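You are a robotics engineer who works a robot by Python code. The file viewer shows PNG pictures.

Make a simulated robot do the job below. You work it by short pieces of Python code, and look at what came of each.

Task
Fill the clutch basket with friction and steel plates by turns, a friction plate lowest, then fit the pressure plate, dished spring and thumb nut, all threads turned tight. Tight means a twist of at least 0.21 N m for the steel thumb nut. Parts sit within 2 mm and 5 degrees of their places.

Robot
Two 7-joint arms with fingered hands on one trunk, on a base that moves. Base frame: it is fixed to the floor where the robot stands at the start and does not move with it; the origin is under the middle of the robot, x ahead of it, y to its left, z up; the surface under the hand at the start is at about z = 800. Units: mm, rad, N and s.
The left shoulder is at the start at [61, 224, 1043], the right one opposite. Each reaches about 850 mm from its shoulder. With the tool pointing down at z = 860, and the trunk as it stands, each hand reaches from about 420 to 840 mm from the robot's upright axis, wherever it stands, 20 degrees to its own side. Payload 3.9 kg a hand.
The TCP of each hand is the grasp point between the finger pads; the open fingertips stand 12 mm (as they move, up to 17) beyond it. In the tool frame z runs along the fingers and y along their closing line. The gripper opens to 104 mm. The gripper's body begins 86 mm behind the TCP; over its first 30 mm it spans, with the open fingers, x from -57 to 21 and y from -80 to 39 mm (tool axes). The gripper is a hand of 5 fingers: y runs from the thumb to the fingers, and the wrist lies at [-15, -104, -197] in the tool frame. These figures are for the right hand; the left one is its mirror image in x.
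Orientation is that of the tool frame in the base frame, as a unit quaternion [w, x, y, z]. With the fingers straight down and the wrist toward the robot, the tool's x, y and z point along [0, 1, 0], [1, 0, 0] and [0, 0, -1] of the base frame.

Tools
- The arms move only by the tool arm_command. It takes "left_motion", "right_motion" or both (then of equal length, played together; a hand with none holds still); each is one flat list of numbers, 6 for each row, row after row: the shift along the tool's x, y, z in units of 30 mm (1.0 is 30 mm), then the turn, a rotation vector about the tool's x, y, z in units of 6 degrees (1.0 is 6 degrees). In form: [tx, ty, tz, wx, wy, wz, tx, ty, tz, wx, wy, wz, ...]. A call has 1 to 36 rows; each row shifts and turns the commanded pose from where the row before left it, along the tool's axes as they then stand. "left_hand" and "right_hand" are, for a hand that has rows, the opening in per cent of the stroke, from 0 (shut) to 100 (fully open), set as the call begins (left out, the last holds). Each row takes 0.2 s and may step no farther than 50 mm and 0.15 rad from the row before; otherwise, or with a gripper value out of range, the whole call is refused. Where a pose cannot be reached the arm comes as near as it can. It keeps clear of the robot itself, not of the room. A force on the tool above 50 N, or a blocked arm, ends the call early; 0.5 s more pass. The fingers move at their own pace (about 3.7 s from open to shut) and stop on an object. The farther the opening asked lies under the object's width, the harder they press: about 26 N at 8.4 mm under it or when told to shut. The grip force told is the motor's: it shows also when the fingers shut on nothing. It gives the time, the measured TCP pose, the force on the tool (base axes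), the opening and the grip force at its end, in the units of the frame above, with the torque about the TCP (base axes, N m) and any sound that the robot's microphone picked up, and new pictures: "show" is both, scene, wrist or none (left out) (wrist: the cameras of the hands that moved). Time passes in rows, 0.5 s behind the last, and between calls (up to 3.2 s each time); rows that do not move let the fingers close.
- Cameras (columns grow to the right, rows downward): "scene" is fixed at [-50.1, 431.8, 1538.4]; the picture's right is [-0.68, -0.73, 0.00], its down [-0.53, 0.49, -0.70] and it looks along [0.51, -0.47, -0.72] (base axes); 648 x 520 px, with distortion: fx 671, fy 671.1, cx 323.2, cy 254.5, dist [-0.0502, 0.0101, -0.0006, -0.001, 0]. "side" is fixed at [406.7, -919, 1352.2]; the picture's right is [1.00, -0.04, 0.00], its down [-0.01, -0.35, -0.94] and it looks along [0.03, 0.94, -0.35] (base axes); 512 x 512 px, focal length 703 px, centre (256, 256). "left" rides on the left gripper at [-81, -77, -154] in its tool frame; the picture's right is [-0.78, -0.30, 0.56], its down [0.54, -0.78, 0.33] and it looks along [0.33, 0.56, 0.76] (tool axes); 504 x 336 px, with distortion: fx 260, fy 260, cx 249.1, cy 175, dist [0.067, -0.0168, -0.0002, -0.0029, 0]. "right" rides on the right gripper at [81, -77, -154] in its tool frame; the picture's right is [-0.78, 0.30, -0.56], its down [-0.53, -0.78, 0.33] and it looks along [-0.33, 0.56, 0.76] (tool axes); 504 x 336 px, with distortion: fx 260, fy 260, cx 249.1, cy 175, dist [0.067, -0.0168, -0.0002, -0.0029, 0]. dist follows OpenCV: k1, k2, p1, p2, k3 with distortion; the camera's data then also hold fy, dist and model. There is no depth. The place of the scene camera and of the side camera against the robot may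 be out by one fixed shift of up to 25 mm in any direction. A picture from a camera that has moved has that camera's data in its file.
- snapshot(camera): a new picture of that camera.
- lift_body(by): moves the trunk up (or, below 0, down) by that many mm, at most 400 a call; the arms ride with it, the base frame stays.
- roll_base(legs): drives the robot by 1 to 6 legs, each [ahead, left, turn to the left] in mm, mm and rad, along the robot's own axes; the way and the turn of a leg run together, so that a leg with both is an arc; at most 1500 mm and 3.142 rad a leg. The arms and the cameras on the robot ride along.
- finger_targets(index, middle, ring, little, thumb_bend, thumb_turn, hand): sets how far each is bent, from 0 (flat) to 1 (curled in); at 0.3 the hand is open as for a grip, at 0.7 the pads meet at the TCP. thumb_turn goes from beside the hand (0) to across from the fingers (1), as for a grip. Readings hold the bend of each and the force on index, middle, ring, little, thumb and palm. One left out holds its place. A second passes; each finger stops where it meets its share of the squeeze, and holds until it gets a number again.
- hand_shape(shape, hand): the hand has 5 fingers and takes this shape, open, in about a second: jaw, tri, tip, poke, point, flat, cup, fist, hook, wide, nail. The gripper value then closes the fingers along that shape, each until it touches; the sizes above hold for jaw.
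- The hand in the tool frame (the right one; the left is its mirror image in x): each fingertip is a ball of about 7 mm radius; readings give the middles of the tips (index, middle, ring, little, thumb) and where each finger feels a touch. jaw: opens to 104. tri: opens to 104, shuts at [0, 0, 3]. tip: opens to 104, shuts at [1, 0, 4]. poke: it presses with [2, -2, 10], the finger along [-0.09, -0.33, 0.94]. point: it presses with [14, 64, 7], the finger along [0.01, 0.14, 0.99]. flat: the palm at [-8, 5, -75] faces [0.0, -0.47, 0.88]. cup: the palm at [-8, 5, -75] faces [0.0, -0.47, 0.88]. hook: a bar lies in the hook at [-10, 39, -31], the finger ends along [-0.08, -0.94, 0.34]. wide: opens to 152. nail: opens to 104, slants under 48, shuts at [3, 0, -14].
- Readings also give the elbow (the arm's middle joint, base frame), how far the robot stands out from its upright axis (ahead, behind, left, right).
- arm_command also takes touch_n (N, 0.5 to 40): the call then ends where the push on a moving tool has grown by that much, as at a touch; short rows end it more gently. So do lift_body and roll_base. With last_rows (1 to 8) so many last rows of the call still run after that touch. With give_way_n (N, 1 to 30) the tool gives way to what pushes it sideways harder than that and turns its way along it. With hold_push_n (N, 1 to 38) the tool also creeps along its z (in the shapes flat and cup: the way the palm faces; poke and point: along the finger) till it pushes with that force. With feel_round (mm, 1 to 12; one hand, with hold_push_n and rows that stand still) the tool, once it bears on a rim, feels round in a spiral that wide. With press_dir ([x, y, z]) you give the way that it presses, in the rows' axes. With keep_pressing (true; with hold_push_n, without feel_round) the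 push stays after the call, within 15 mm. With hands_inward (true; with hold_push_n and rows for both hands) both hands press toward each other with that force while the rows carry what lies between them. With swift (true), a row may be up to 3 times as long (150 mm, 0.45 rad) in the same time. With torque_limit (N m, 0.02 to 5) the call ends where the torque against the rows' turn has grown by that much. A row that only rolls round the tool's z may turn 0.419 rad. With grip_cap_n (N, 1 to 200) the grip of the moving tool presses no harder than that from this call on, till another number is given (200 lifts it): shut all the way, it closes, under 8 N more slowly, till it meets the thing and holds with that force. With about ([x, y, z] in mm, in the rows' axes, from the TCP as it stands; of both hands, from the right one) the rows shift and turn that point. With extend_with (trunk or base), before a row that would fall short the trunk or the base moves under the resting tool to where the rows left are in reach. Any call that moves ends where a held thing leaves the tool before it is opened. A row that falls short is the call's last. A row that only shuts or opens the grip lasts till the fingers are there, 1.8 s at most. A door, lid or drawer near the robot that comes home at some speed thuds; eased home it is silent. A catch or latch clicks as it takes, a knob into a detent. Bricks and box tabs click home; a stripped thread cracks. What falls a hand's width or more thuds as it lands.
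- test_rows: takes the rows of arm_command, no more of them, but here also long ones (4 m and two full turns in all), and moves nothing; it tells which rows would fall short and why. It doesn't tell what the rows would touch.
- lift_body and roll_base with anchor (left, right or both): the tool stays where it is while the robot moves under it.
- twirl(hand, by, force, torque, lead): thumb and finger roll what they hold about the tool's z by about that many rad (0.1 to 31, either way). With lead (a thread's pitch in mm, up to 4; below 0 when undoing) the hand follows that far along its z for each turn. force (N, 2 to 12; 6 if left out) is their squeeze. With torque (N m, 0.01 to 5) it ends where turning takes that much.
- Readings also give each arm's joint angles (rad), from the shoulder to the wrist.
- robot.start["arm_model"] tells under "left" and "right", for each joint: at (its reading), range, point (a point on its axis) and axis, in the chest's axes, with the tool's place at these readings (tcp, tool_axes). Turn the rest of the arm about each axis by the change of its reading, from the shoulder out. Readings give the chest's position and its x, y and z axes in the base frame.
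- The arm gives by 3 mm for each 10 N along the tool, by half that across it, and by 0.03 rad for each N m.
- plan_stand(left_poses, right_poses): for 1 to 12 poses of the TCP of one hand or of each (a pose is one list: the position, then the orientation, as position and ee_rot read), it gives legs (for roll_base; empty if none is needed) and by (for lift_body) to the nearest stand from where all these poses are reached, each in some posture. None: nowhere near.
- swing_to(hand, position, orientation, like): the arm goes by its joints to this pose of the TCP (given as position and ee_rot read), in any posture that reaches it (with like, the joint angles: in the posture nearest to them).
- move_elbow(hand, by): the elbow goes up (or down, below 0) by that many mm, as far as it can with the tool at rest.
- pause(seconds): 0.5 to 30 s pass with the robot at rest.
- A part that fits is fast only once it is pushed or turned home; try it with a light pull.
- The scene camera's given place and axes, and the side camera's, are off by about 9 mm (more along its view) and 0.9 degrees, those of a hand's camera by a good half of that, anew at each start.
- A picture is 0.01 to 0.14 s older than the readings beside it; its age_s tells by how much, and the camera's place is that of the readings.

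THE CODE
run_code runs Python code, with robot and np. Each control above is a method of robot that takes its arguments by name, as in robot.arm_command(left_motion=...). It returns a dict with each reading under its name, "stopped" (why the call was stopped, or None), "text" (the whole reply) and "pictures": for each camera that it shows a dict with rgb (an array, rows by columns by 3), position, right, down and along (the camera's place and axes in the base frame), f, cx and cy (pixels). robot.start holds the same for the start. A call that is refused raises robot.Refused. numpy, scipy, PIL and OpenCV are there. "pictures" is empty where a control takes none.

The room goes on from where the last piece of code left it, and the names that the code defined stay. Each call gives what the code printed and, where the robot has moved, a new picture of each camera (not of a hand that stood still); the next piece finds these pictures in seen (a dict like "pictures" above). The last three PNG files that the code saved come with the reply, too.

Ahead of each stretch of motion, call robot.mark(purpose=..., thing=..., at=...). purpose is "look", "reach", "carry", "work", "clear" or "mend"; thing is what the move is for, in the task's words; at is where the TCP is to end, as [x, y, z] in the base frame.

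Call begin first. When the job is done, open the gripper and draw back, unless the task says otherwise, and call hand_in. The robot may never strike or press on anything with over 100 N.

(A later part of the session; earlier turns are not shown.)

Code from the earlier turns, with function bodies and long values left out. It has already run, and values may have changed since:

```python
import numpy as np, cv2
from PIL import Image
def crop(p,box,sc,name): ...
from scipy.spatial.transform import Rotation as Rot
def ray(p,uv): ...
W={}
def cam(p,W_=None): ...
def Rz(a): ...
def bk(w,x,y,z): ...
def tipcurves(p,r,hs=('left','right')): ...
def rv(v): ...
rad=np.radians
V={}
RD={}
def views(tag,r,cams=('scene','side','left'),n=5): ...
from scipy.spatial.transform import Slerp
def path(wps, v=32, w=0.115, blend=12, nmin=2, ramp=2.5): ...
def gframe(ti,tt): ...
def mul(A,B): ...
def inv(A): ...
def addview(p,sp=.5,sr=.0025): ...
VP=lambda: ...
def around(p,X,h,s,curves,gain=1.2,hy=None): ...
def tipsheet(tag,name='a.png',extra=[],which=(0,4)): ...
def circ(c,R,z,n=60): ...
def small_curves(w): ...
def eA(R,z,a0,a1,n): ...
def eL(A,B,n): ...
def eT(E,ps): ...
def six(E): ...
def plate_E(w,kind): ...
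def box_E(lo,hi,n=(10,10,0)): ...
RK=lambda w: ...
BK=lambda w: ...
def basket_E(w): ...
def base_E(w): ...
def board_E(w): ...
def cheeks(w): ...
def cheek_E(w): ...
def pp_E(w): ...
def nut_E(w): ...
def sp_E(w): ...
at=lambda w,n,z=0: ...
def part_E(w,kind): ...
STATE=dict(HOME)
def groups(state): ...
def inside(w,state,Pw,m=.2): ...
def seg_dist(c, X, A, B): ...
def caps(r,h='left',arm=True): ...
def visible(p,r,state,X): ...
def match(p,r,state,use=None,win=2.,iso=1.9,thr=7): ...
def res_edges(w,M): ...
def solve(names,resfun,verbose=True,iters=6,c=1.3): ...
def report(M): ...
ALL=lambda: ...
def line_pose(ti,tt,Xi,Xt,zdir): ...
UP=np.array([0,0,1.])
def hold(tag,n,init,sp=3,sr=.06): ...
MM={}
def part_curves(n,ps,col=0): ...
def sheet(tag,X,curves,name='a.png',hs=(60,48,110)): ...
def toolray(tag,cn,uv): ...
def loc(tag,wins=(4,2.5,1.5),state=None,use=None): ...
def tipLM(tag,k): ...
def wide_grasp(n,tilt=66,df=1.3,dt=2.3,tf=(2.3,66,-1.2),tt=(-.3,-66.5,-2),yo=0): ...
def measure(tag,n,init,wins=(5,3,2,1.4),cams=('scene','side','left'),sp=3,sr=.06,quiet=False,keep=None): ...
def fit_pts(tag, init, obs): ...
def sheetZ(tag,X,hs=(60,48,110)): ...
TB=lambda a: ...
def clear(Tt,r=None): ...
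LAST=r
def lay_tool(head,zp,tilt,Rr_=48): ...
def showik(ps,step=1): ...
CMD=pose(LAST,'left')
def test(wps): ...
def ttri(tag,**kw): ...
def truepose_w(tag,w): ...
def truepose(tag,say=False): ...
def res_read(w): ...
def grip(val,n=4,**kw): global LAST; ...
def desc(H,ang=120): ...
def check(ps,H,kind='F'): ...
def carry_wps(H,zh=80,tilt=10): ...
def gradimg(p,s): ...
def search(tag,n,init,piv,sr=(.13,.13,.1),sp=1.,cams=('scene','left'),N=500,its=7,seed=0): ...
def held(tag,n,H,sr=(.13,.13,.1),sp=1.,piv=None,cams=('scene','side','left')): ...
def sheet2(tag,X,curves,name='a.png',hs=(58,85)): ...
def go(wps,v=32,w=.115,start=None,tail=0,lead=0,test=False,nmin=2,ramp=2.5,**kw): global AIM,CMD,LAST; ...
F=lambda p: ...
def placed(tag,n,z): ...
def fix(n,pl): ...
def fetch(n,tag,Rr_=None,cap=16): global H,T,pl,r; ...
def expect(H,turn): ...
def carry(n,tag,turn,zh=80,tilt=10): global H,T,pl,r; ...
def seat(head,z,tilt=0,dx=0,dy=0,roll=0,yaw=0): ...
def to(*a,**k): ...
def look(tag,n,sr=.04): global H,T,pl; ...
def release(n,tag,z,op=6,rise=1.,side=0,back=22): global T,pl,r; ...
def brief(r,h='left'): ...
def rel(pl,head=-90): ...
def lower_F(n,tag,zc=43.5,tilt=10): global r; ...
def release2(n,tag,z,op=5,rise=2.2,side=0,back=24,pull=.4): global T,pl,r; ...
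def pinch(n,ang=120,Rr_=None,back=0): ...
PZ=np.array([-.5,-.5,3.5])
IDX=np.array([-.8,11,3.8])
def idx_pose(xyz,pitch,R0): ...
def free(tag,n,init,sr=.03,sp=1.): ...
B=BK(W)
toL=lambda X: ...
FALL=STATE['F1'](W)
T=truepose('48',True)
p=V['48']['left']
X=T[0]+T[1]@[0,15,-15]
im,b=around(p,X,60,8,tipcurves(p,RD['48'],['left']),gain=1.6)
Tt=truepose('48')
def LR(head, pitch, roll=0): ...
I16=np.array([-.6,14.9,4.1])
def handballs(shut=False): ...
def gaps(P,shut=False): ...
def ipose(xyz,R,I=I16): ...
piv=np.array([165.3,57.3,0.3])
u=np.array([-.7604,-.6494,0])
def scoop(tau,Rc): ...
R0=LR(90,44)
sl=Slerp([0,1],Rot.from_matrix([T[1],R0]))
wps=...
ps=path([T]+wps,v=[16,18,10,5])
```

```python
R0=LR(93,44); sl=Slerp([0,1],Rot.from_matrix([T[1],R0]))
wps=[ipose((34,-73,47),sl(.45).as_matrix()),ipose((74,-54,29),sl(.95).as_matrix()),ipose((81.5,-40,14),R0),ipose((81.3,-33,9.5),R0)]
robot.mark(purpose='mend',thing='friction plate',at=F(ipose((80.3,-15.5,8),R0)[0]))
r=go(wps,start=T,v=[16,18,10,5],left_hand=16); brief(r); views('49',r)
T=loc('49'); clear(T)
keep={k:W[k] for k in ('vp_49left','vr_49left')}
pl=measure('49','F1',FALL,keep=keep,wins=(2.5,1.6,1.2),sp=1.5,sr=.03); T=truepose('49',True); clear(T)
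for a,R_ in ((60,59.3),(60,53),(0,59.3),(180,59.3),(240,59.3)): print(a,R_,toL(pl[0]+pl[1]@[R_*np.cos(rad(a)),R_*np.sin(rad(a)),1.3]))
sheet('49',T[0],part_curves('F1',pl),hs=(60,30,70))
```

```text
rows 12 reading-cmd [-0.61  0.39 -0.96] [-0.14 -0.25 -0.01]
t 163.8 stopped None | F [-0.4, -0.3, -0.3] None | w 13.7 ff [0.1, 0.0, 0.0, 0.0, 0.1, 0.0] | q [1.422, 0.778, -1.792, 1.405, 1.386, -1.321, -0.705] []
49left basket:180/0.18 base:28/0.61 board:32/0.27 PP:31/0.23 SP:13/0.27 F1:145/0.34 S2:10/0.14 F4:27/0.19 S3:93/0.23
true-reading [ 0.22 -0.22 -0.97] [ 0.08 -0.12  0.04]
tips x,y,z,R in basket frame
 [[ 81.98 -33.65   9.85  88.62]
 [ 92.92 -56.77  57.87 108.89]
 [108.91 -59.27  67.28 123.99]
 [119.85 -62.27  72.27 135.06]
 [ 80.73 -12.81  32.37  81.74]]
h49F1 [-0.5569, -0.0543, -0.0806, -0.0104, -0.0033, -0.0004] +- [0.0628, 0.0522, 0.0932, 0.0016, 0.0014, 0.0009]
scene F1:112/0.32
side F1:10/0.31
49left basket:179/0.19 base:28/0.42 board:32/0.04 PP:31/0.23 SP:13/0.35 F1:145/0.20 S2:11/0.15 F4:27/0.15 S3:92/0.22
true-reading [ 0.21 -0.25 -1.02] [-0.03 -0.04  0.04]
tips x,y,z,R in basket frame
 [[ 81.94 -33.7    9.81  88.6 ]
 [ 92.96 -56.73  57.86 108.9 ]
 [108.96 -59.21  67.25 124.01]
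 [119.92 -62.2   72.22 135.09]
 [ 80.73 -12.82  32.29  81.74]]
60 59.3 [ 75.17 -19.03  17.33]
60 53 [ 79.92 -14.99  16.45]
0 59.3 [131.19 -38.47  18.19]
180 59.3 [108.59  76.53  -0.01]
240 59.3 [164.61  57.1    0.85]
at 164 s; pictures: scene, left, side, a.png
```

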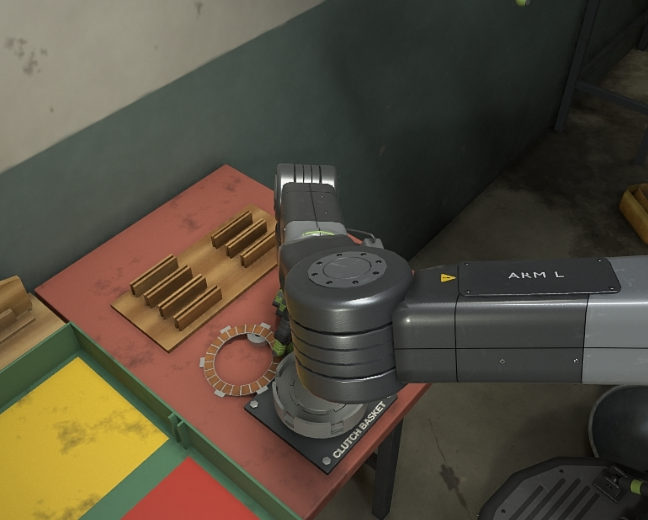

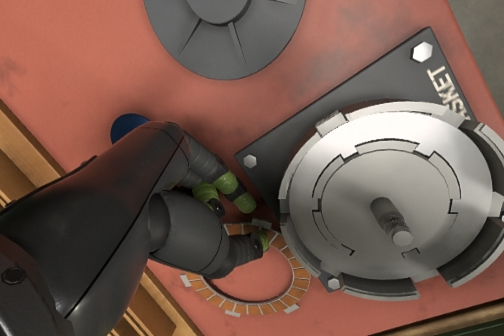

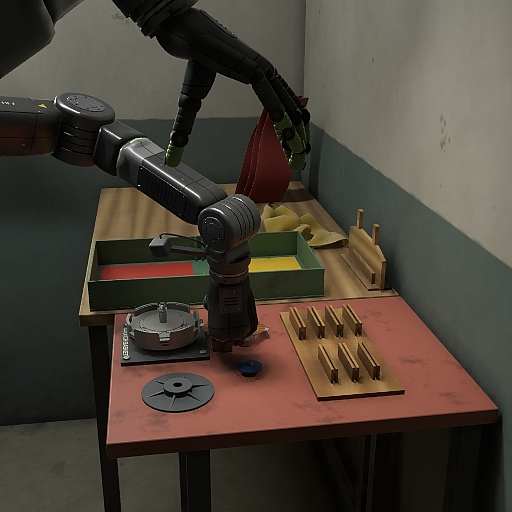

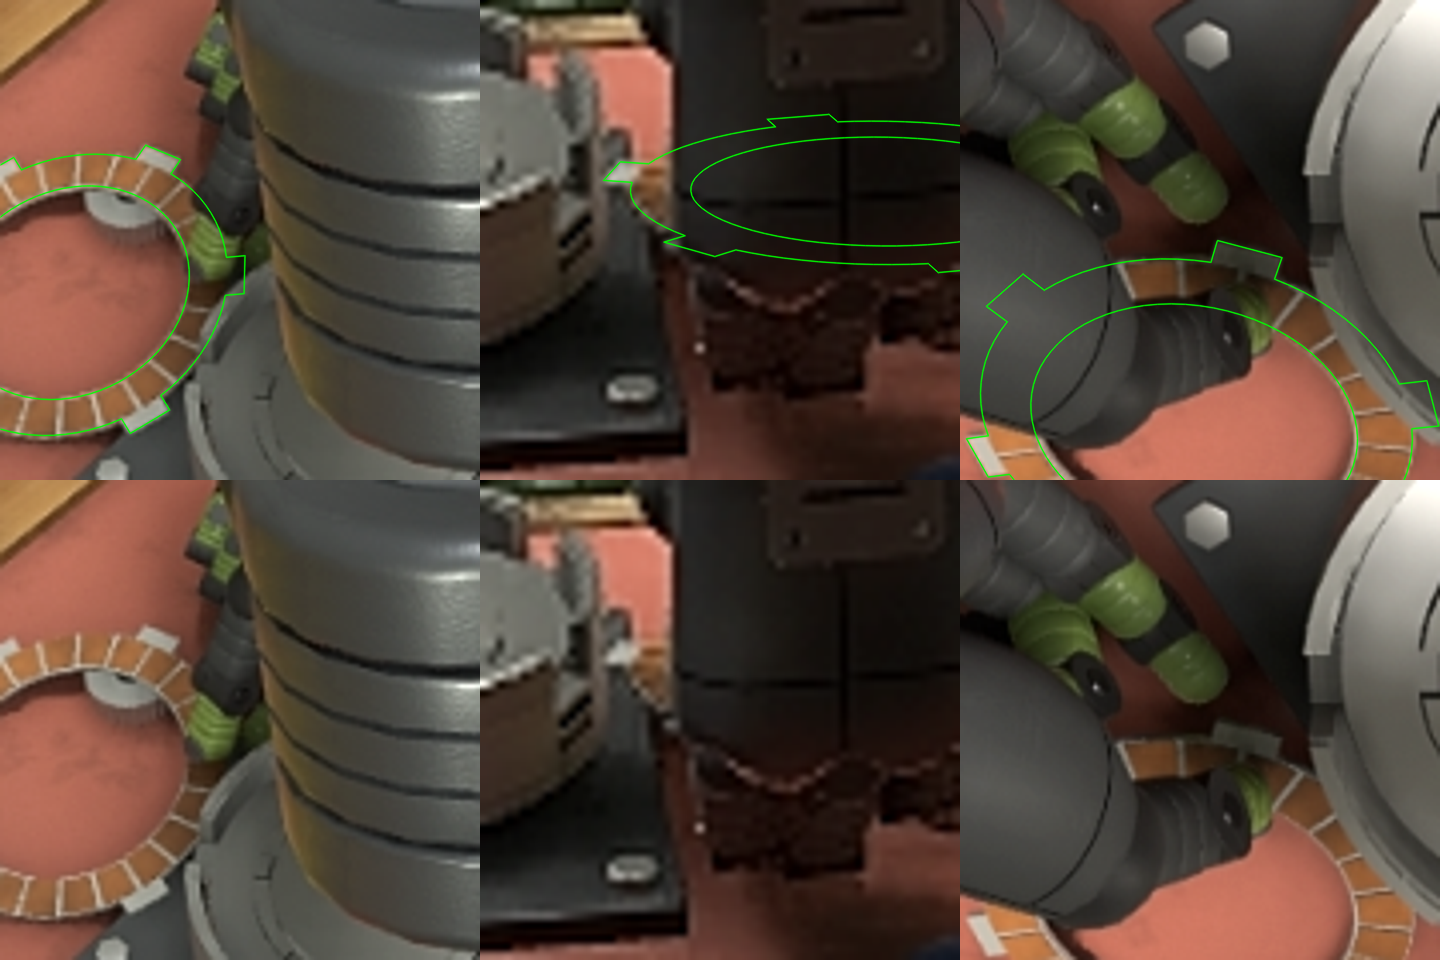

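```python
FALL=pl; fix('F1',pl)
print(LAST['left_fingertips'])
I16=np.array([-.6,14.3,4.1])
piv=np.array([164.7,57.2,0.3])
r=go([ipose((81.2,-29,8.5),R0,I16),ipose((80.2,-15.2,8.2),LR(92,44),I16)],start=T,v=[4,5],touch_n=4); brief(r); views('50',r)
T=loc('50'); keep={k:W[k] for k in ('vp_50left','vr_50left')}
pl=measure('50','F1',FALL,keep=keep,wins=(2.5,1.6,1.2),sp=1.5,sr=.03); T=truepose('50',True); clear(T)
print('tips in plate',((np.array(LAST['left_fingertips'])[[0,4]]@T[1].T+T[0]-pl[0])@pl[1]@Rz(rad(60))))
sheet('50',T[0],part_curves('F1',pl),hs=(60,30,50))
```

```text
[[-1.0, 15.1, 3.6], [9.0, -2.8, -46.8], [24.9, -7.1, -55.7], [35.7, -8.1, -61.7], [-0.9, -15.6, 2.9]]
rows 7 reading-cmd [-1.42  1.73 -0.02] [-0.01  0.01 -0.27]
t 165.5 stopped None | F [0.4, 0.9, -0.2] None | w 13.7 ff [0.0, 0.0, 0.0, 0.0, 0.1, 0.1] | q [1.419, 0.812, -1.792, 1.407, 1.384, -1.321, -0.763] []
50left basket:204/0.29 base:66/0.34 board:28/0.14 PP:13/0.21 SP:24/0.10 F1:116/0.27 S2:2/0.42 F4:34/0.21 S3:73/0.24
true-reading [ 0.75 -1.52 -1.23] [-0.02 -0.04  0.  ]
h50F1 [-0.1313, 0.0753, -0.0866, 0.0044, -0.0032, -0.0005] +- [0.0687, 0.0535, 0.1077, 0.002, 0.0016, 0.001]
scene F1:105/0.34
side F1:14/0.30
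50left basket:197/0.26 base:67/0.30 board:28/0.18 PP:13/0.27 SP:24/0.12 F1:124/0.21 S2:2/0.43 F4:34/0.22 S3:74/0.23
true-reading [ 0.75 -1.5  -1.22] [ 0.01 -0.05  0.01]
tips x,y,z,R in basket frame
 [[ 79.48 -15.94   8.76  81.07]
 [ 90.38 -39.62  56.52  98.68]
 [106.41 -42.59  65.72 114.62]
 [117.33 -45.91  70.55 126.  ]
 [ 79.05   4.79  31.41  79.19]]
tips in plate [[ 52.9    0.11   8.7 ]
 [ 42.94  13.75 -16.94]]
at 166 s; pictures: scene, left, side, a.png
```

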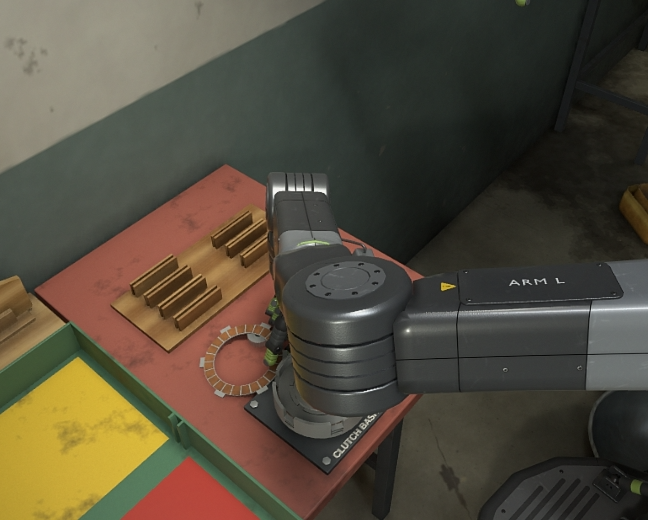

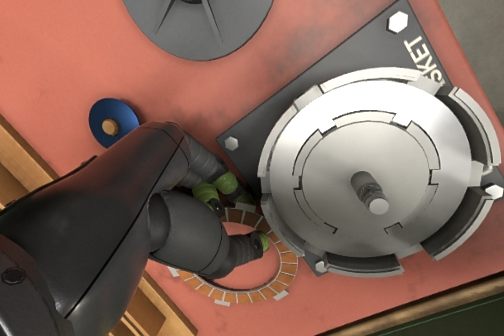

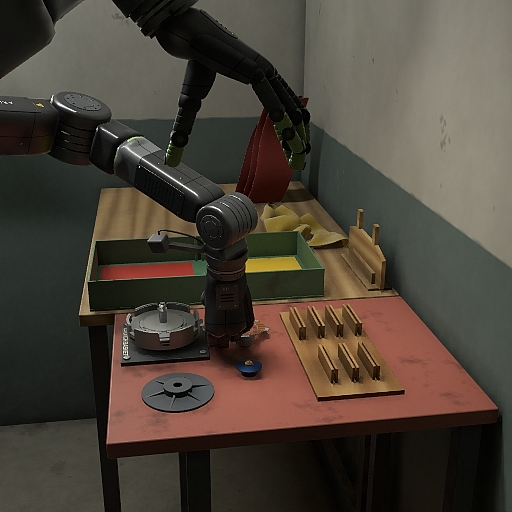

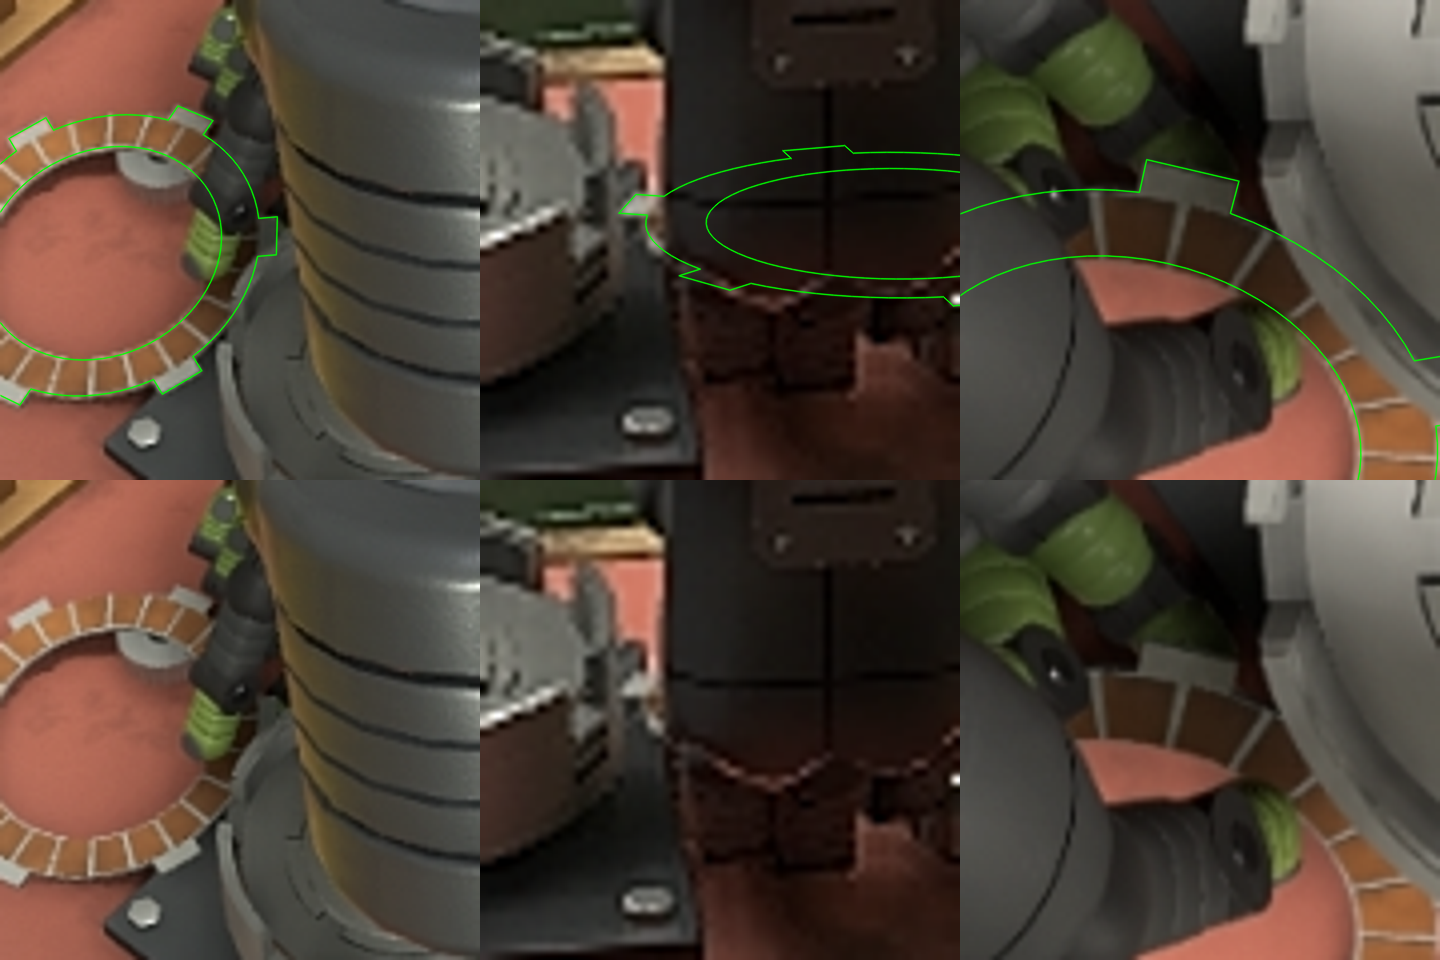

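```python
sc_w=[ipose(scoop(t,Rc),LR(h,p),I16) for t,Rc,h,p in [(8.5,52.8,92,44),(13,52.5,85,43),(18,52.1,74,41),(23,51.7,63,39),(28,51.2,53,37),(33,50.7,44,36)]]
robot.mark(purpose='mend',thing='friction plate',at=F(sc_w[-1][0]))
r=go(sc_w,start=T,v=[2,7,8,8,8,8],w=.11); brief(r); views('51',r)
def leanpose(tau):
    t=rad(tau); x=u*np.cos(t)+UP*np.sin(t); n=-u*np.sin(t)+UP*np.cos(t); Rl=np.c_[x,np.cross(-n,x),-n]
    return bk(W,*(piv+59.3*x+1.3*n)),B[1]@Rl
STATE.pop('F1')
T,pl=free('51','F1',leanpose(33),sr=.05,sp=1.5); clear(T)
print('tips in plate',((np.array(LAST['left_fingertips'])[[0,4]]@T[1].T+T[0]-pl[0])@pl[1])); desc(mul(inv(T),pl),0)
```

```text
rows 12 reading-cmd [-2.69 -1.15 -1.  ] [-0.06 -0.04 -0.07]
t 168.3 stopped None | F [0.2, -0.6, -0.2] None | w 13.8 ff [0.1, 0.0, 0.0, 0.0, 0.1, 0.1] | q [1.56, 0.949, -1.908, 1.744, 1.169, -1.267, -1.333] []
51left basket:136/0.15 base:29/0.17 board:33/0.16 PP:89/0.21 NUT:4/0.47 F4:32/0.33 S3:38/0.37
true-reading [ 1.58  1.45 -0.78] [-0.1  -0.06  0.1 ]
h51F1 [0.4208, -0.2709, -0.4735, 0.0068, 0.0036, -0.0048] +- [0.1181, 0.0577, 0.1605, 0.0016, 0.0013, 0.0015]
scene F1:92/0.25
51left basket:133/0.14 base:28/0.17 board:32/0.13 PP:90/0.21 NUT:4/0.46 F4:31/0.25 S3:38/0.36 F1:173/0.24
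part: toward hand -25.90, sideways(+X) 129.42, z 31.66 | yaw -48.70 tilt 32.49 roll 0.38
tips x,y,z,R in basket frame
 [[ 90.54  -5.2   53.86  90.68]
 [ 75.83 -33.36  98.03  82.85]
 [ 83.59 -47.98 106.79  96.38]
 [ 88.07 -58.68 111.16 105.83]
 [103.1    7.    79.08 103.33]]
tips in plate [[ 53.88   2.36   7.98]
 [ 52.68   3.03 -22.7 ]]
turn against the tool (deg, tool axes) [3.58 2.4  1.43] tips in plate [[53.9, 2.4, 8.0], [52.7, 3.0, -22.7]]
at 168 s; pictures: scene, left, side, a.png
```

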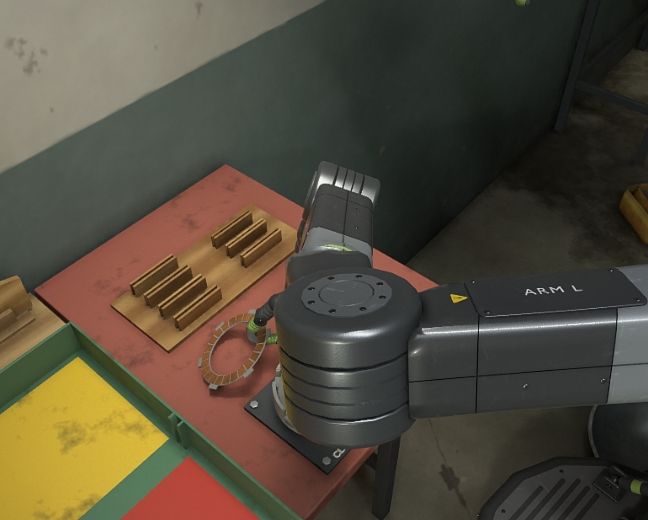

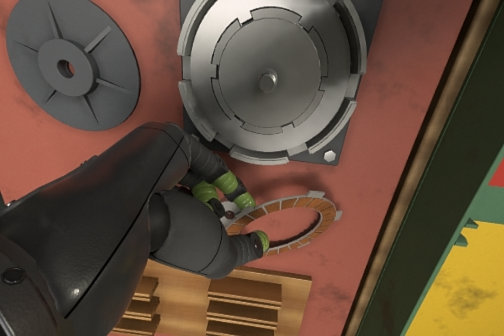

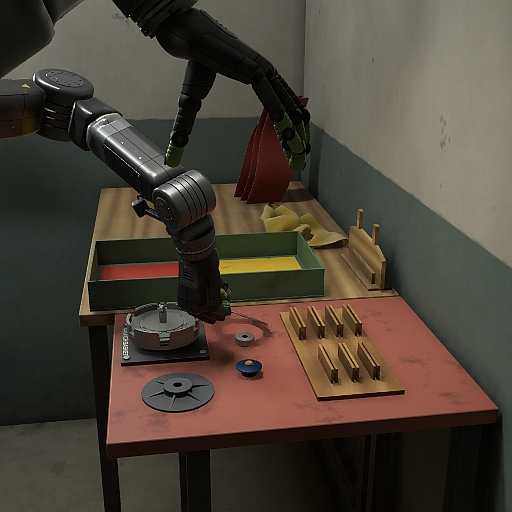

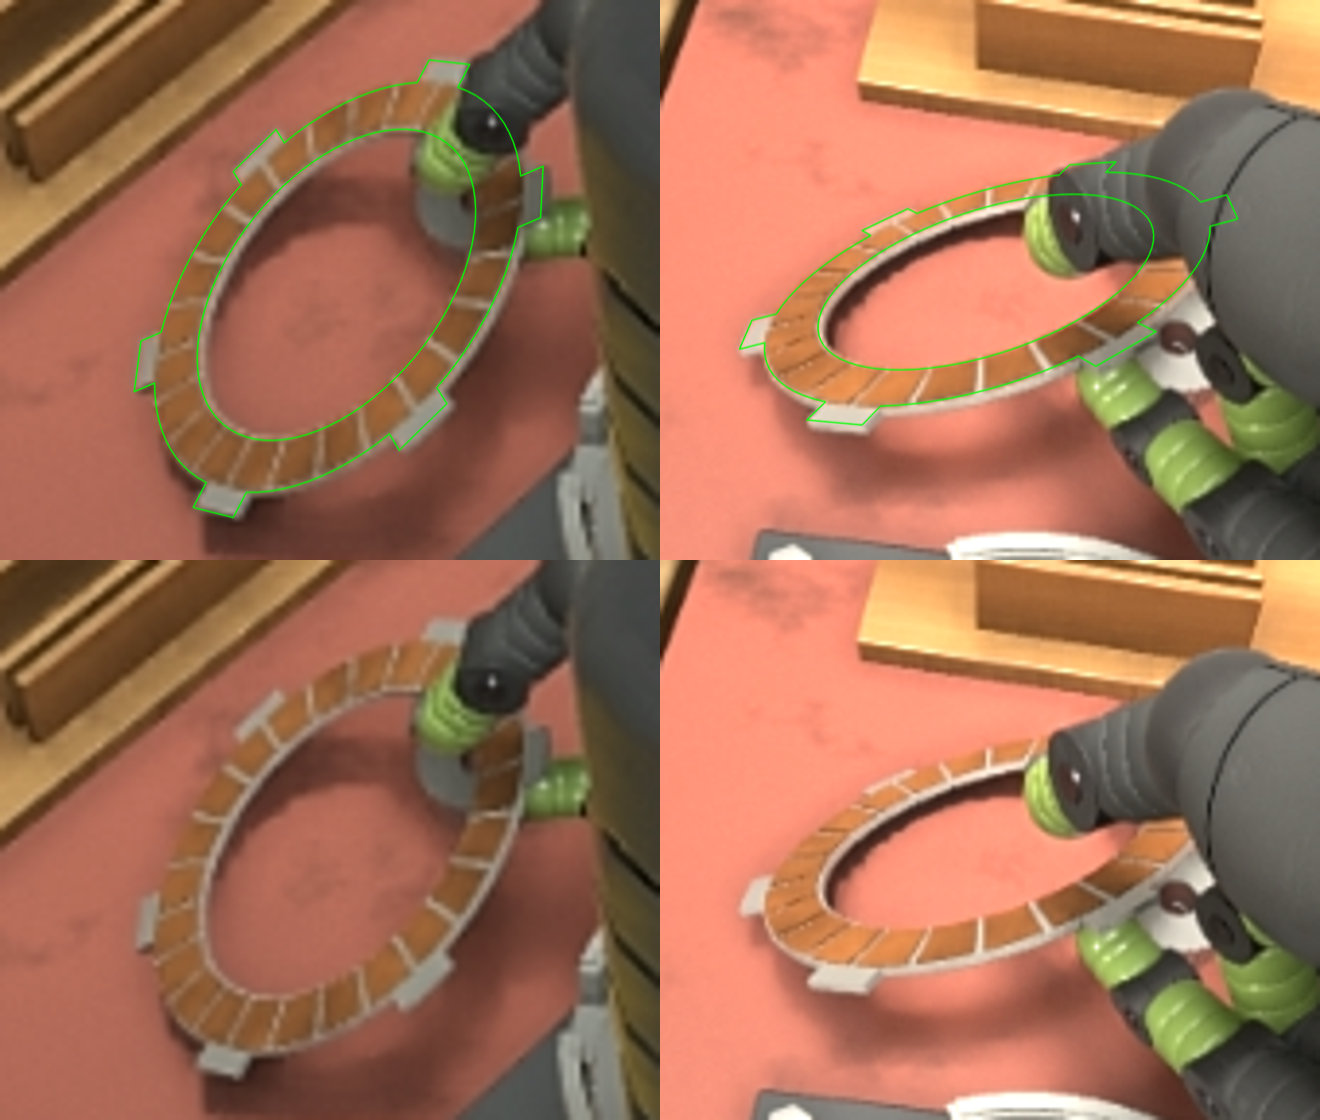

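```python
r=grip(0,2); brief(r); views('52',r)
He=mul(inv(T),(pl[0],pl[1])); 
p0=leanpose(37.3)
T,pl,H=held('52','F1',mul(inv(T),p0),sr=.05); desc(H,0); rel(pl); sheet2('52',pl[0],part_curves('F1',pl))
for t in ('39','40','41a','41b'):
    k=MM[t]; P_=k[2]['F4'](W); Tt=truepose(t); Hh=mul(inv(Tt),P_); R0_=np.c_[[0,0,-1.],[-1,0,0],[0,1,0]]
    print(t,np.degrees(Rot.from_matrix(Hh[1]@R0_.T).as_rotvec()),((np.array(RD[t]['left_fingertips'])[[0,4]]-Hh[0])@Hh[1]).round(1).tolist()); rel(P_)
```

```text
t 169.7 stopped None | F [-0.3, -0.1, 0.6] [-0.07, -0.12, -0.1] | w 0.0 ff [16.9, 0.1, 0.0, 0.0, 17.1, 0.0] | q [1.56, 0.949, -1.908, 1.744, 1.171, -1.267, -1.333] []
52left basket:140/0.15 base:30/0.12 board:42/0.06 PP:89/0.21 NUT:1/0.43 F4:32/0.26 S3:38/0.32
true-reading [ 1.53  1.49 -0.82] [ 0.06 -0.14  0.05]
h52F1 [-2.0692, -0.2562, 3.2389, 0.016, 0.0071, -0.0046] +- [0.277, 0.2472, 0.3529, 0.0073, 0.0033, 0.0071]
scene F1:30/0.56
side F1:9/0.32
52left basket:134/0.15 base:29/0.11 board:42/0.07 PP:90/0.21 NUT:1/0.44 F4:31/0.26 S3:38/0.32 F1:53/0.44
moved in hand (part axes) [ 2.75  1.43 -0.34] [-16.5   -0.25  -0.2 ]
turn against the tool (deg, tool axes) [-0.54  2.93 18.88] tips in plate [[46.7, -2.5, 7.5], [48.3, -5.8, -3.4]]
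part: toward hand -26.89, sideways(+X) 127.03, z 39.53 | yaw -49.38 tilt 36.95 roll -16.64
39 [ 4.59 -0.33  2.72] [[48.3, 1.1, 5.0], [48.8, -0.2, -6.9]]
part: toward hand -1.38, sideways(+X) 324.09, z 62.67 | yaw 2.81 tilt 60.33 roll 86.74
40 [ 4.1  -0.83  4.49] [[48.0, 1.5, 5.3], [48.6, 0.6, -6.6]]
part: toward hand 0.18, sideways(+X) -0.55, z 73.99 | yaw 0.79 tilt 10.00 roll 3.37
41a [ 4.25 -0.76  4.63] [[48.3, 2.0, 5.0], [48.8, 1.0, -7.0]]
part: toward hand 0.49, sideways(+X) 0.03, z 60.89 | yaw 0.09 tilt 10.08 roll 0.03
41b [ 4.07 -0.59  4.1 ] [[48.0, 1.7, 5.2], [49.5, 0.7, -7.3]]
part: toward hand -0.06, sideways(+X) -0.47, z 44.42 | yaw -0.02 tilt 9.94 roll 0.25
at 170 s; pictures: scene, left, side, a.png
```

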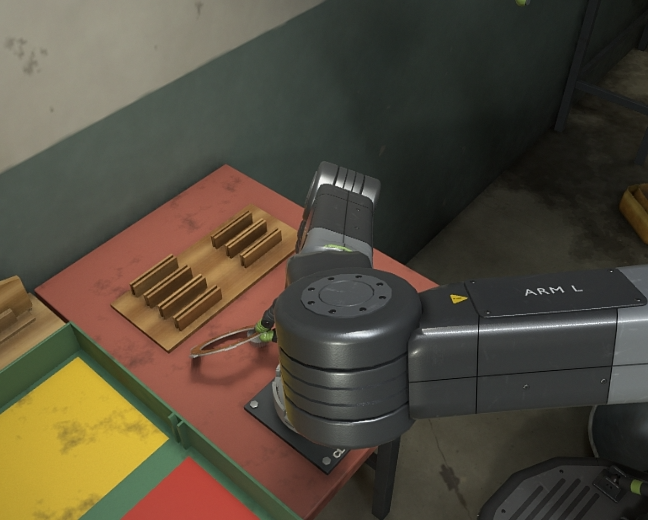

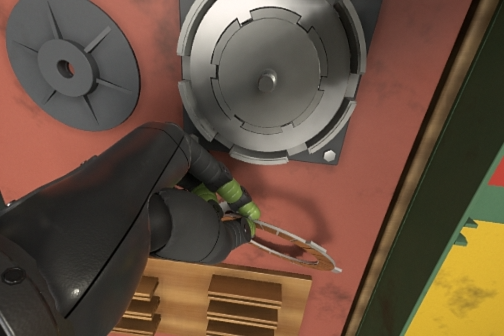

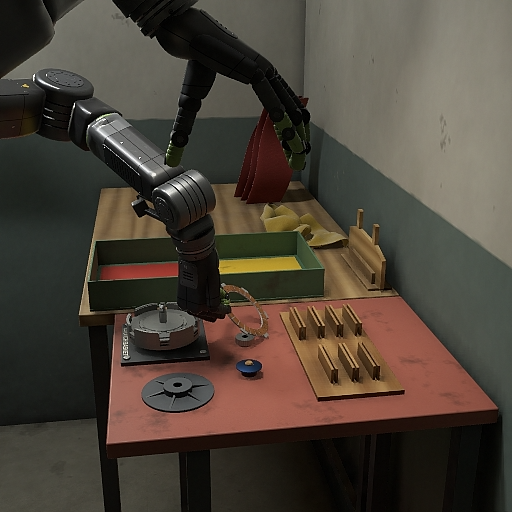

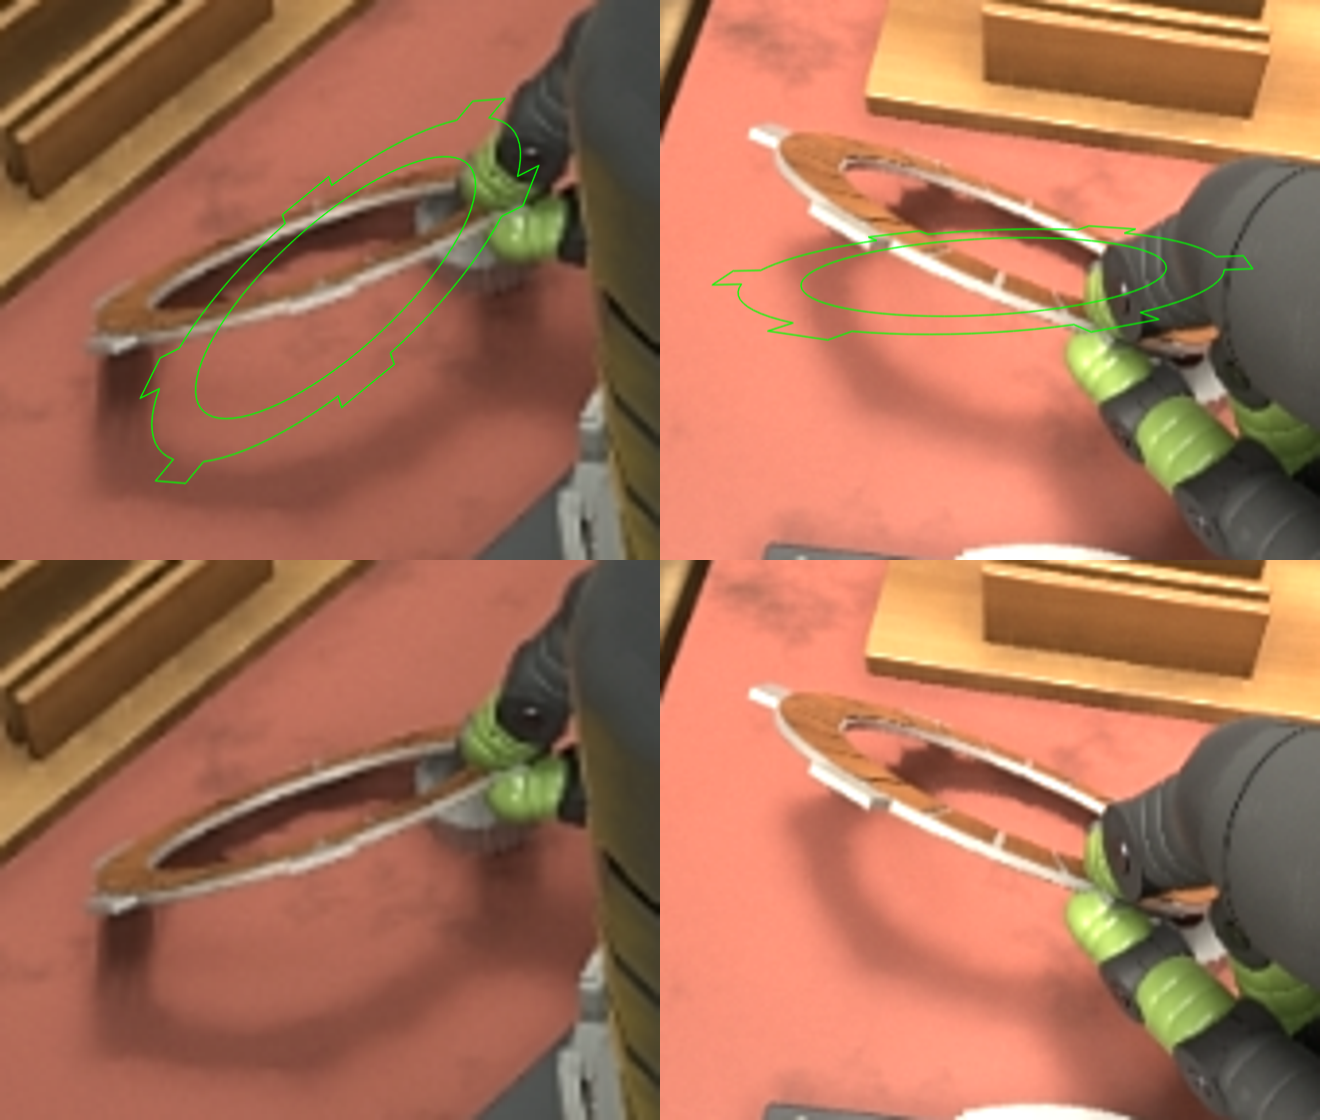

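```python
print(LAST['text'][:900])
T=truepose('52')
He=expect(mul(inv(T),p0),(-5,0,38))
pc=T[0]+T[1]@PZ; Rp=(T[1]@He[1]); init=(pc-Rp@[52,0,0],Rp)
T,pl,H=held('52','F1',mul(inv(T),init),sr=.15,sp=1.5); desc(H,0); rel(pl); sheet('52',pl[0],part_curves('F1',pl),hs=(55,40,70))
for a in range(0,360,60): print(a,toL(pl[0]+pl[1]@[59.3*np.cos(rad(a)),59.3*np.sin(rad(a)),1.3]))
tipsheet('52','b.png',extra=part_curves('F1',pl,3))
```

```text
clock: 169.7
left_position: [392.1, 146.7, 868.7]
left_ee_rot: [-0.427, 0.841, -0.296, 0.151]
left_wrist_force: [-0.3, -0.1, 0.6]
left_mean force: [-0.07, -0.12, -0.1]
left_ft_torque: [0.02, 0.01, 0.0]
left_gripper_width: 0.0
left_finger_force: 15.9
left_shape: tip
left_bend: [0.7, 0.96, 0.98, 0.99, 0.7, 1.0]
left_finger forces: [16.9, 0.1, 0.0, 0.0, 17.1, 0.0]
left_fingertips: [[-0.9, 5.5, 4.7], [9.1, -3.3, -51.4], [24.7, -6.9, -59.8], [36.1, -6.5, -65.9], [5.7, -3.8, 2.9]]
left_touch: [[1.1, 2.9, 3.8], -, -, -, [2.9, 0.2, 3.4]]
left_joint angles: [1.56, 0.949, -1.908, 1.744, 1.171, -1.267, -1.333]
left_elbow: [131.9, 252.8, 1175.5]
right_position: [413.6, -242.4, 1198.0]
right_ee_rot: [0.0, 0.706, 0.708, 0.001]
right_wrist_force: [0.6, 0.4, -0.4]
right_mean force: [-0.08, 0.04, 0.11]
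right_ft_torque: [-0.02, 0.02, 0.0]
right_gripper_width: 103.6
right_finger_force: 0.0
right_shape: jaw
52left basket:140/0.15 base:30/0.12 board:42/0.06 PP:89/0.21 NUT:1/0.43 F4:32/0.26 S3:38/0.32
true-reading [ 1.53  1.49 -0.82] [ 0.06 -0.14  0.05]
h52F1 [0.55, 0.0385, -0.7427, 0.0063, 0.0001, -0.0003] +- [0.0949, 0.0789, 0.1121, 0.0024, 0.0009, 0.0022]
scene F1:95/0.27
side F1:70/0.13
52left basket:134/0.14 base:29/0.13 board:41/0.08 PP:90/0.21 NUT:1/0.46 F4:31/0.25 S3:38/0.33 F1:162/0.22
moved in hand (part axes) [  1.91  -6.06 -15.56] [ -2.98 -17.41   5.51]
turn against the tool (deg, tool axes) [ 9.98 11.22 40.32] tips in plate [[52.3, -2.8, 5.0], [51.6, -1.9, -6.5]]
part: toward hand -22.07, sideways(+X) 137.88, z 40.41 | yaw -61.64 tilt 29.55 roll -31.81
0 [91.68 -2.09 68.7 ]
60 [105.39  54.91  77.63]
120 [150.79  79.42  48.38]
180 [182.47  46.92  10.2 ]
240 [168.75 -10.08   1.28]
300 [123.36 -34.58  30.53]
0 scene (250, 320, 280, 350)
0 side (204, 290, 234, 320)
0 left (218, 181, 278, 241)
4 scene (246, 311, 276, 341)
4 side (208, 285, 238, 315)
4 left (214, 196, 274, 256)
at 170 s; pictures: a.png, b.png
```

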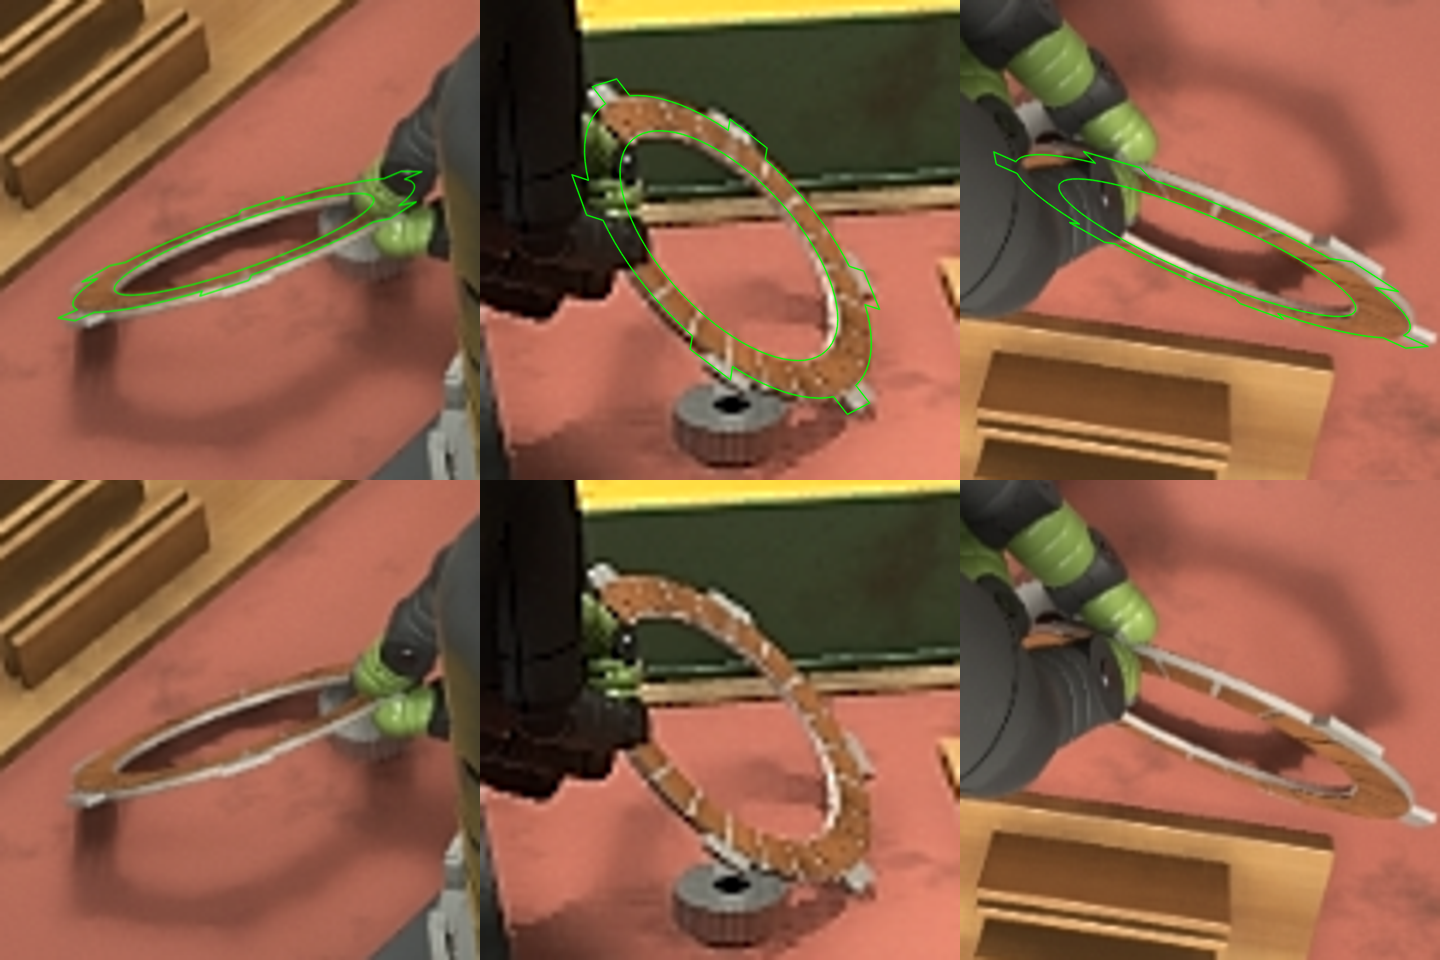

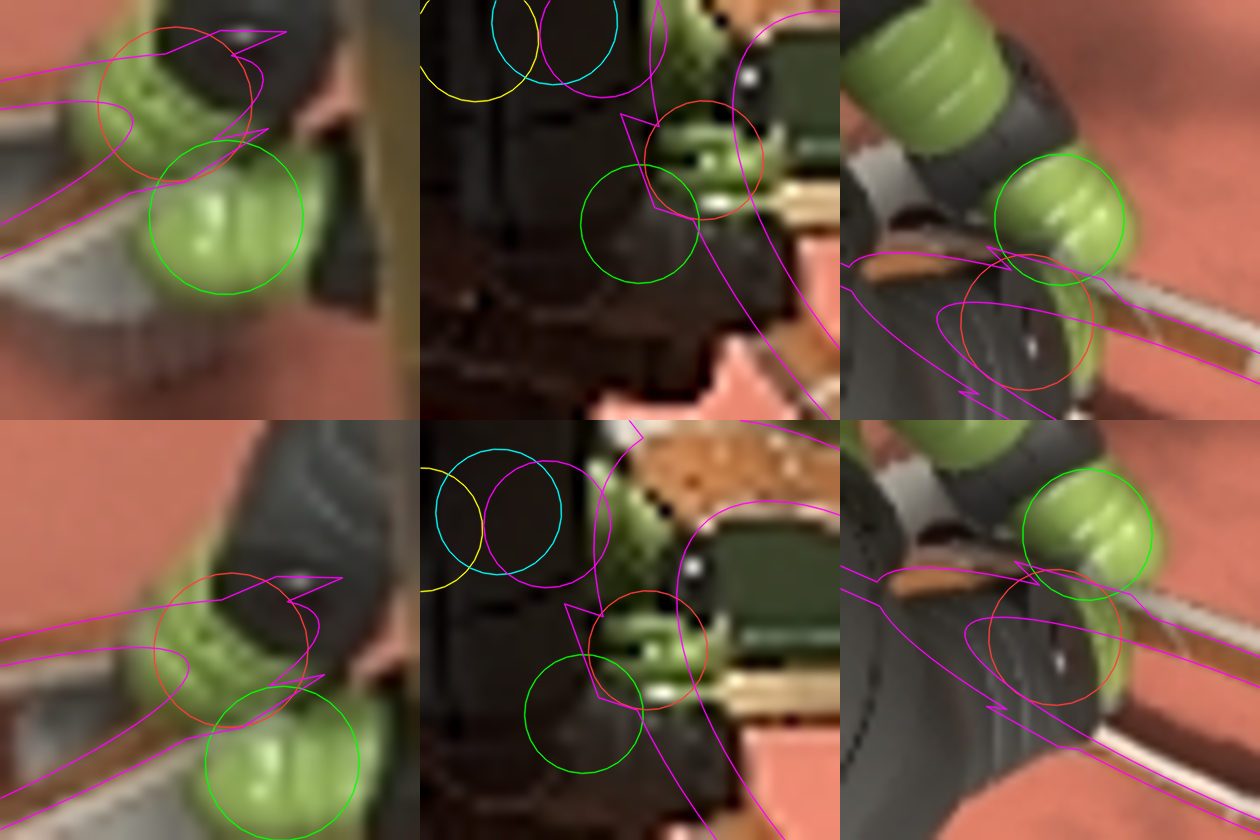

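```python
r=LAST=robot.arm_command(left_motion=[0]*18,grip_cap_n=8); brief(r); views('53',r); print(r['left_fingertips'],r['left_touch'])
ft=np.array(r['left_fingertips']); d=ft[0]-ft[4]; ang=np.degrees(np.arctan2(-d[0],d[1])); print('line of tips',ang)
f_=np.clip(ang/36,0,1); He=expect(H,(4+6*f_,11*f_,ang+3))
T,pl,H=held('53','F1',He,sr=.14); desc(H,0); rel(pl); sheet('53',pl[0],part_curves('F1',pl),hs=(55,40,70))
for a in range(0,360,60): print(a,toL(pl[0]+pl[1]@[59.3*np.cos(rad(a)),59.3*np.sin(rad(a)),1.3]))
```

```text
t 170.8 stopped None | F [-0.5, -0.1, -0.1] [0.01, 0.01, 0.0] | w 0.0 ff [11.7, 0.0, 0.0, 0.0, 11.5, 0.0] | q [1.56, 0.949, -1.908, 1.744, 1.171, -1.267, -1.333] []
[[-2.4, 6.6, 3.7], [9.2, -1.9, -59.1], [24.9, -3.8, -65.3], [37.0, -4.2, -70.9], [2.6, -6.4, 3.1]] [[0.2, 2.0, 4.7], None, None, None, [0.6, -0.6, 3.3]]
line of tips 21.037511025421818
53left basket:135/0.14 base:30/0.10 board:39/0.07 PP:89/0.20 NUT:1/0.44 F4:32/0.21 S3:38/0.30
true-reading [ 1.43  1.38 -0.75] [ 0.04 -0.13  0.05]
h53F1 [1.1587, 0.613, -1.6679, 0.008, 0.0033, 0.019] +- [0.1029, 0.0791, 0.1374, 0.002, 0.0009, 0.0022]
scene F1:111/0.15
side F1:33/0.19
53left basket:130/0.14 base:28/0.10 board:39/0.06 PP:90/0.20 NUT:1/0.43 F4:31/0.19 S3:38/0.30 F1:171/0.25
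moved in hand (part axes) [-1.59 -4.13  4.62] [1.98 3.77 0.4 ]
turn against the tool (deg, tool axes) [ 3.6   6.15 22.27] tips in plate [[54.9, 3.4, 6.1], [54.4, 3.7, -7.9]]
part: toward hand -24.01, sideways(+X) 135.20, z 34.57 | yaw -53.89 tilt 33.40 roll -17.56
0 [94.42 -5.25 66.18]
60 [92.46 53.92 62.79]
120 [132.45  83.1   30.14]
180 [174.41  53.1    0.89]
240 [176.38  -6.07   4.27]
300 [136.38 -35.25  36.92]
at 171 s; pictures: scene, side, a.png
```

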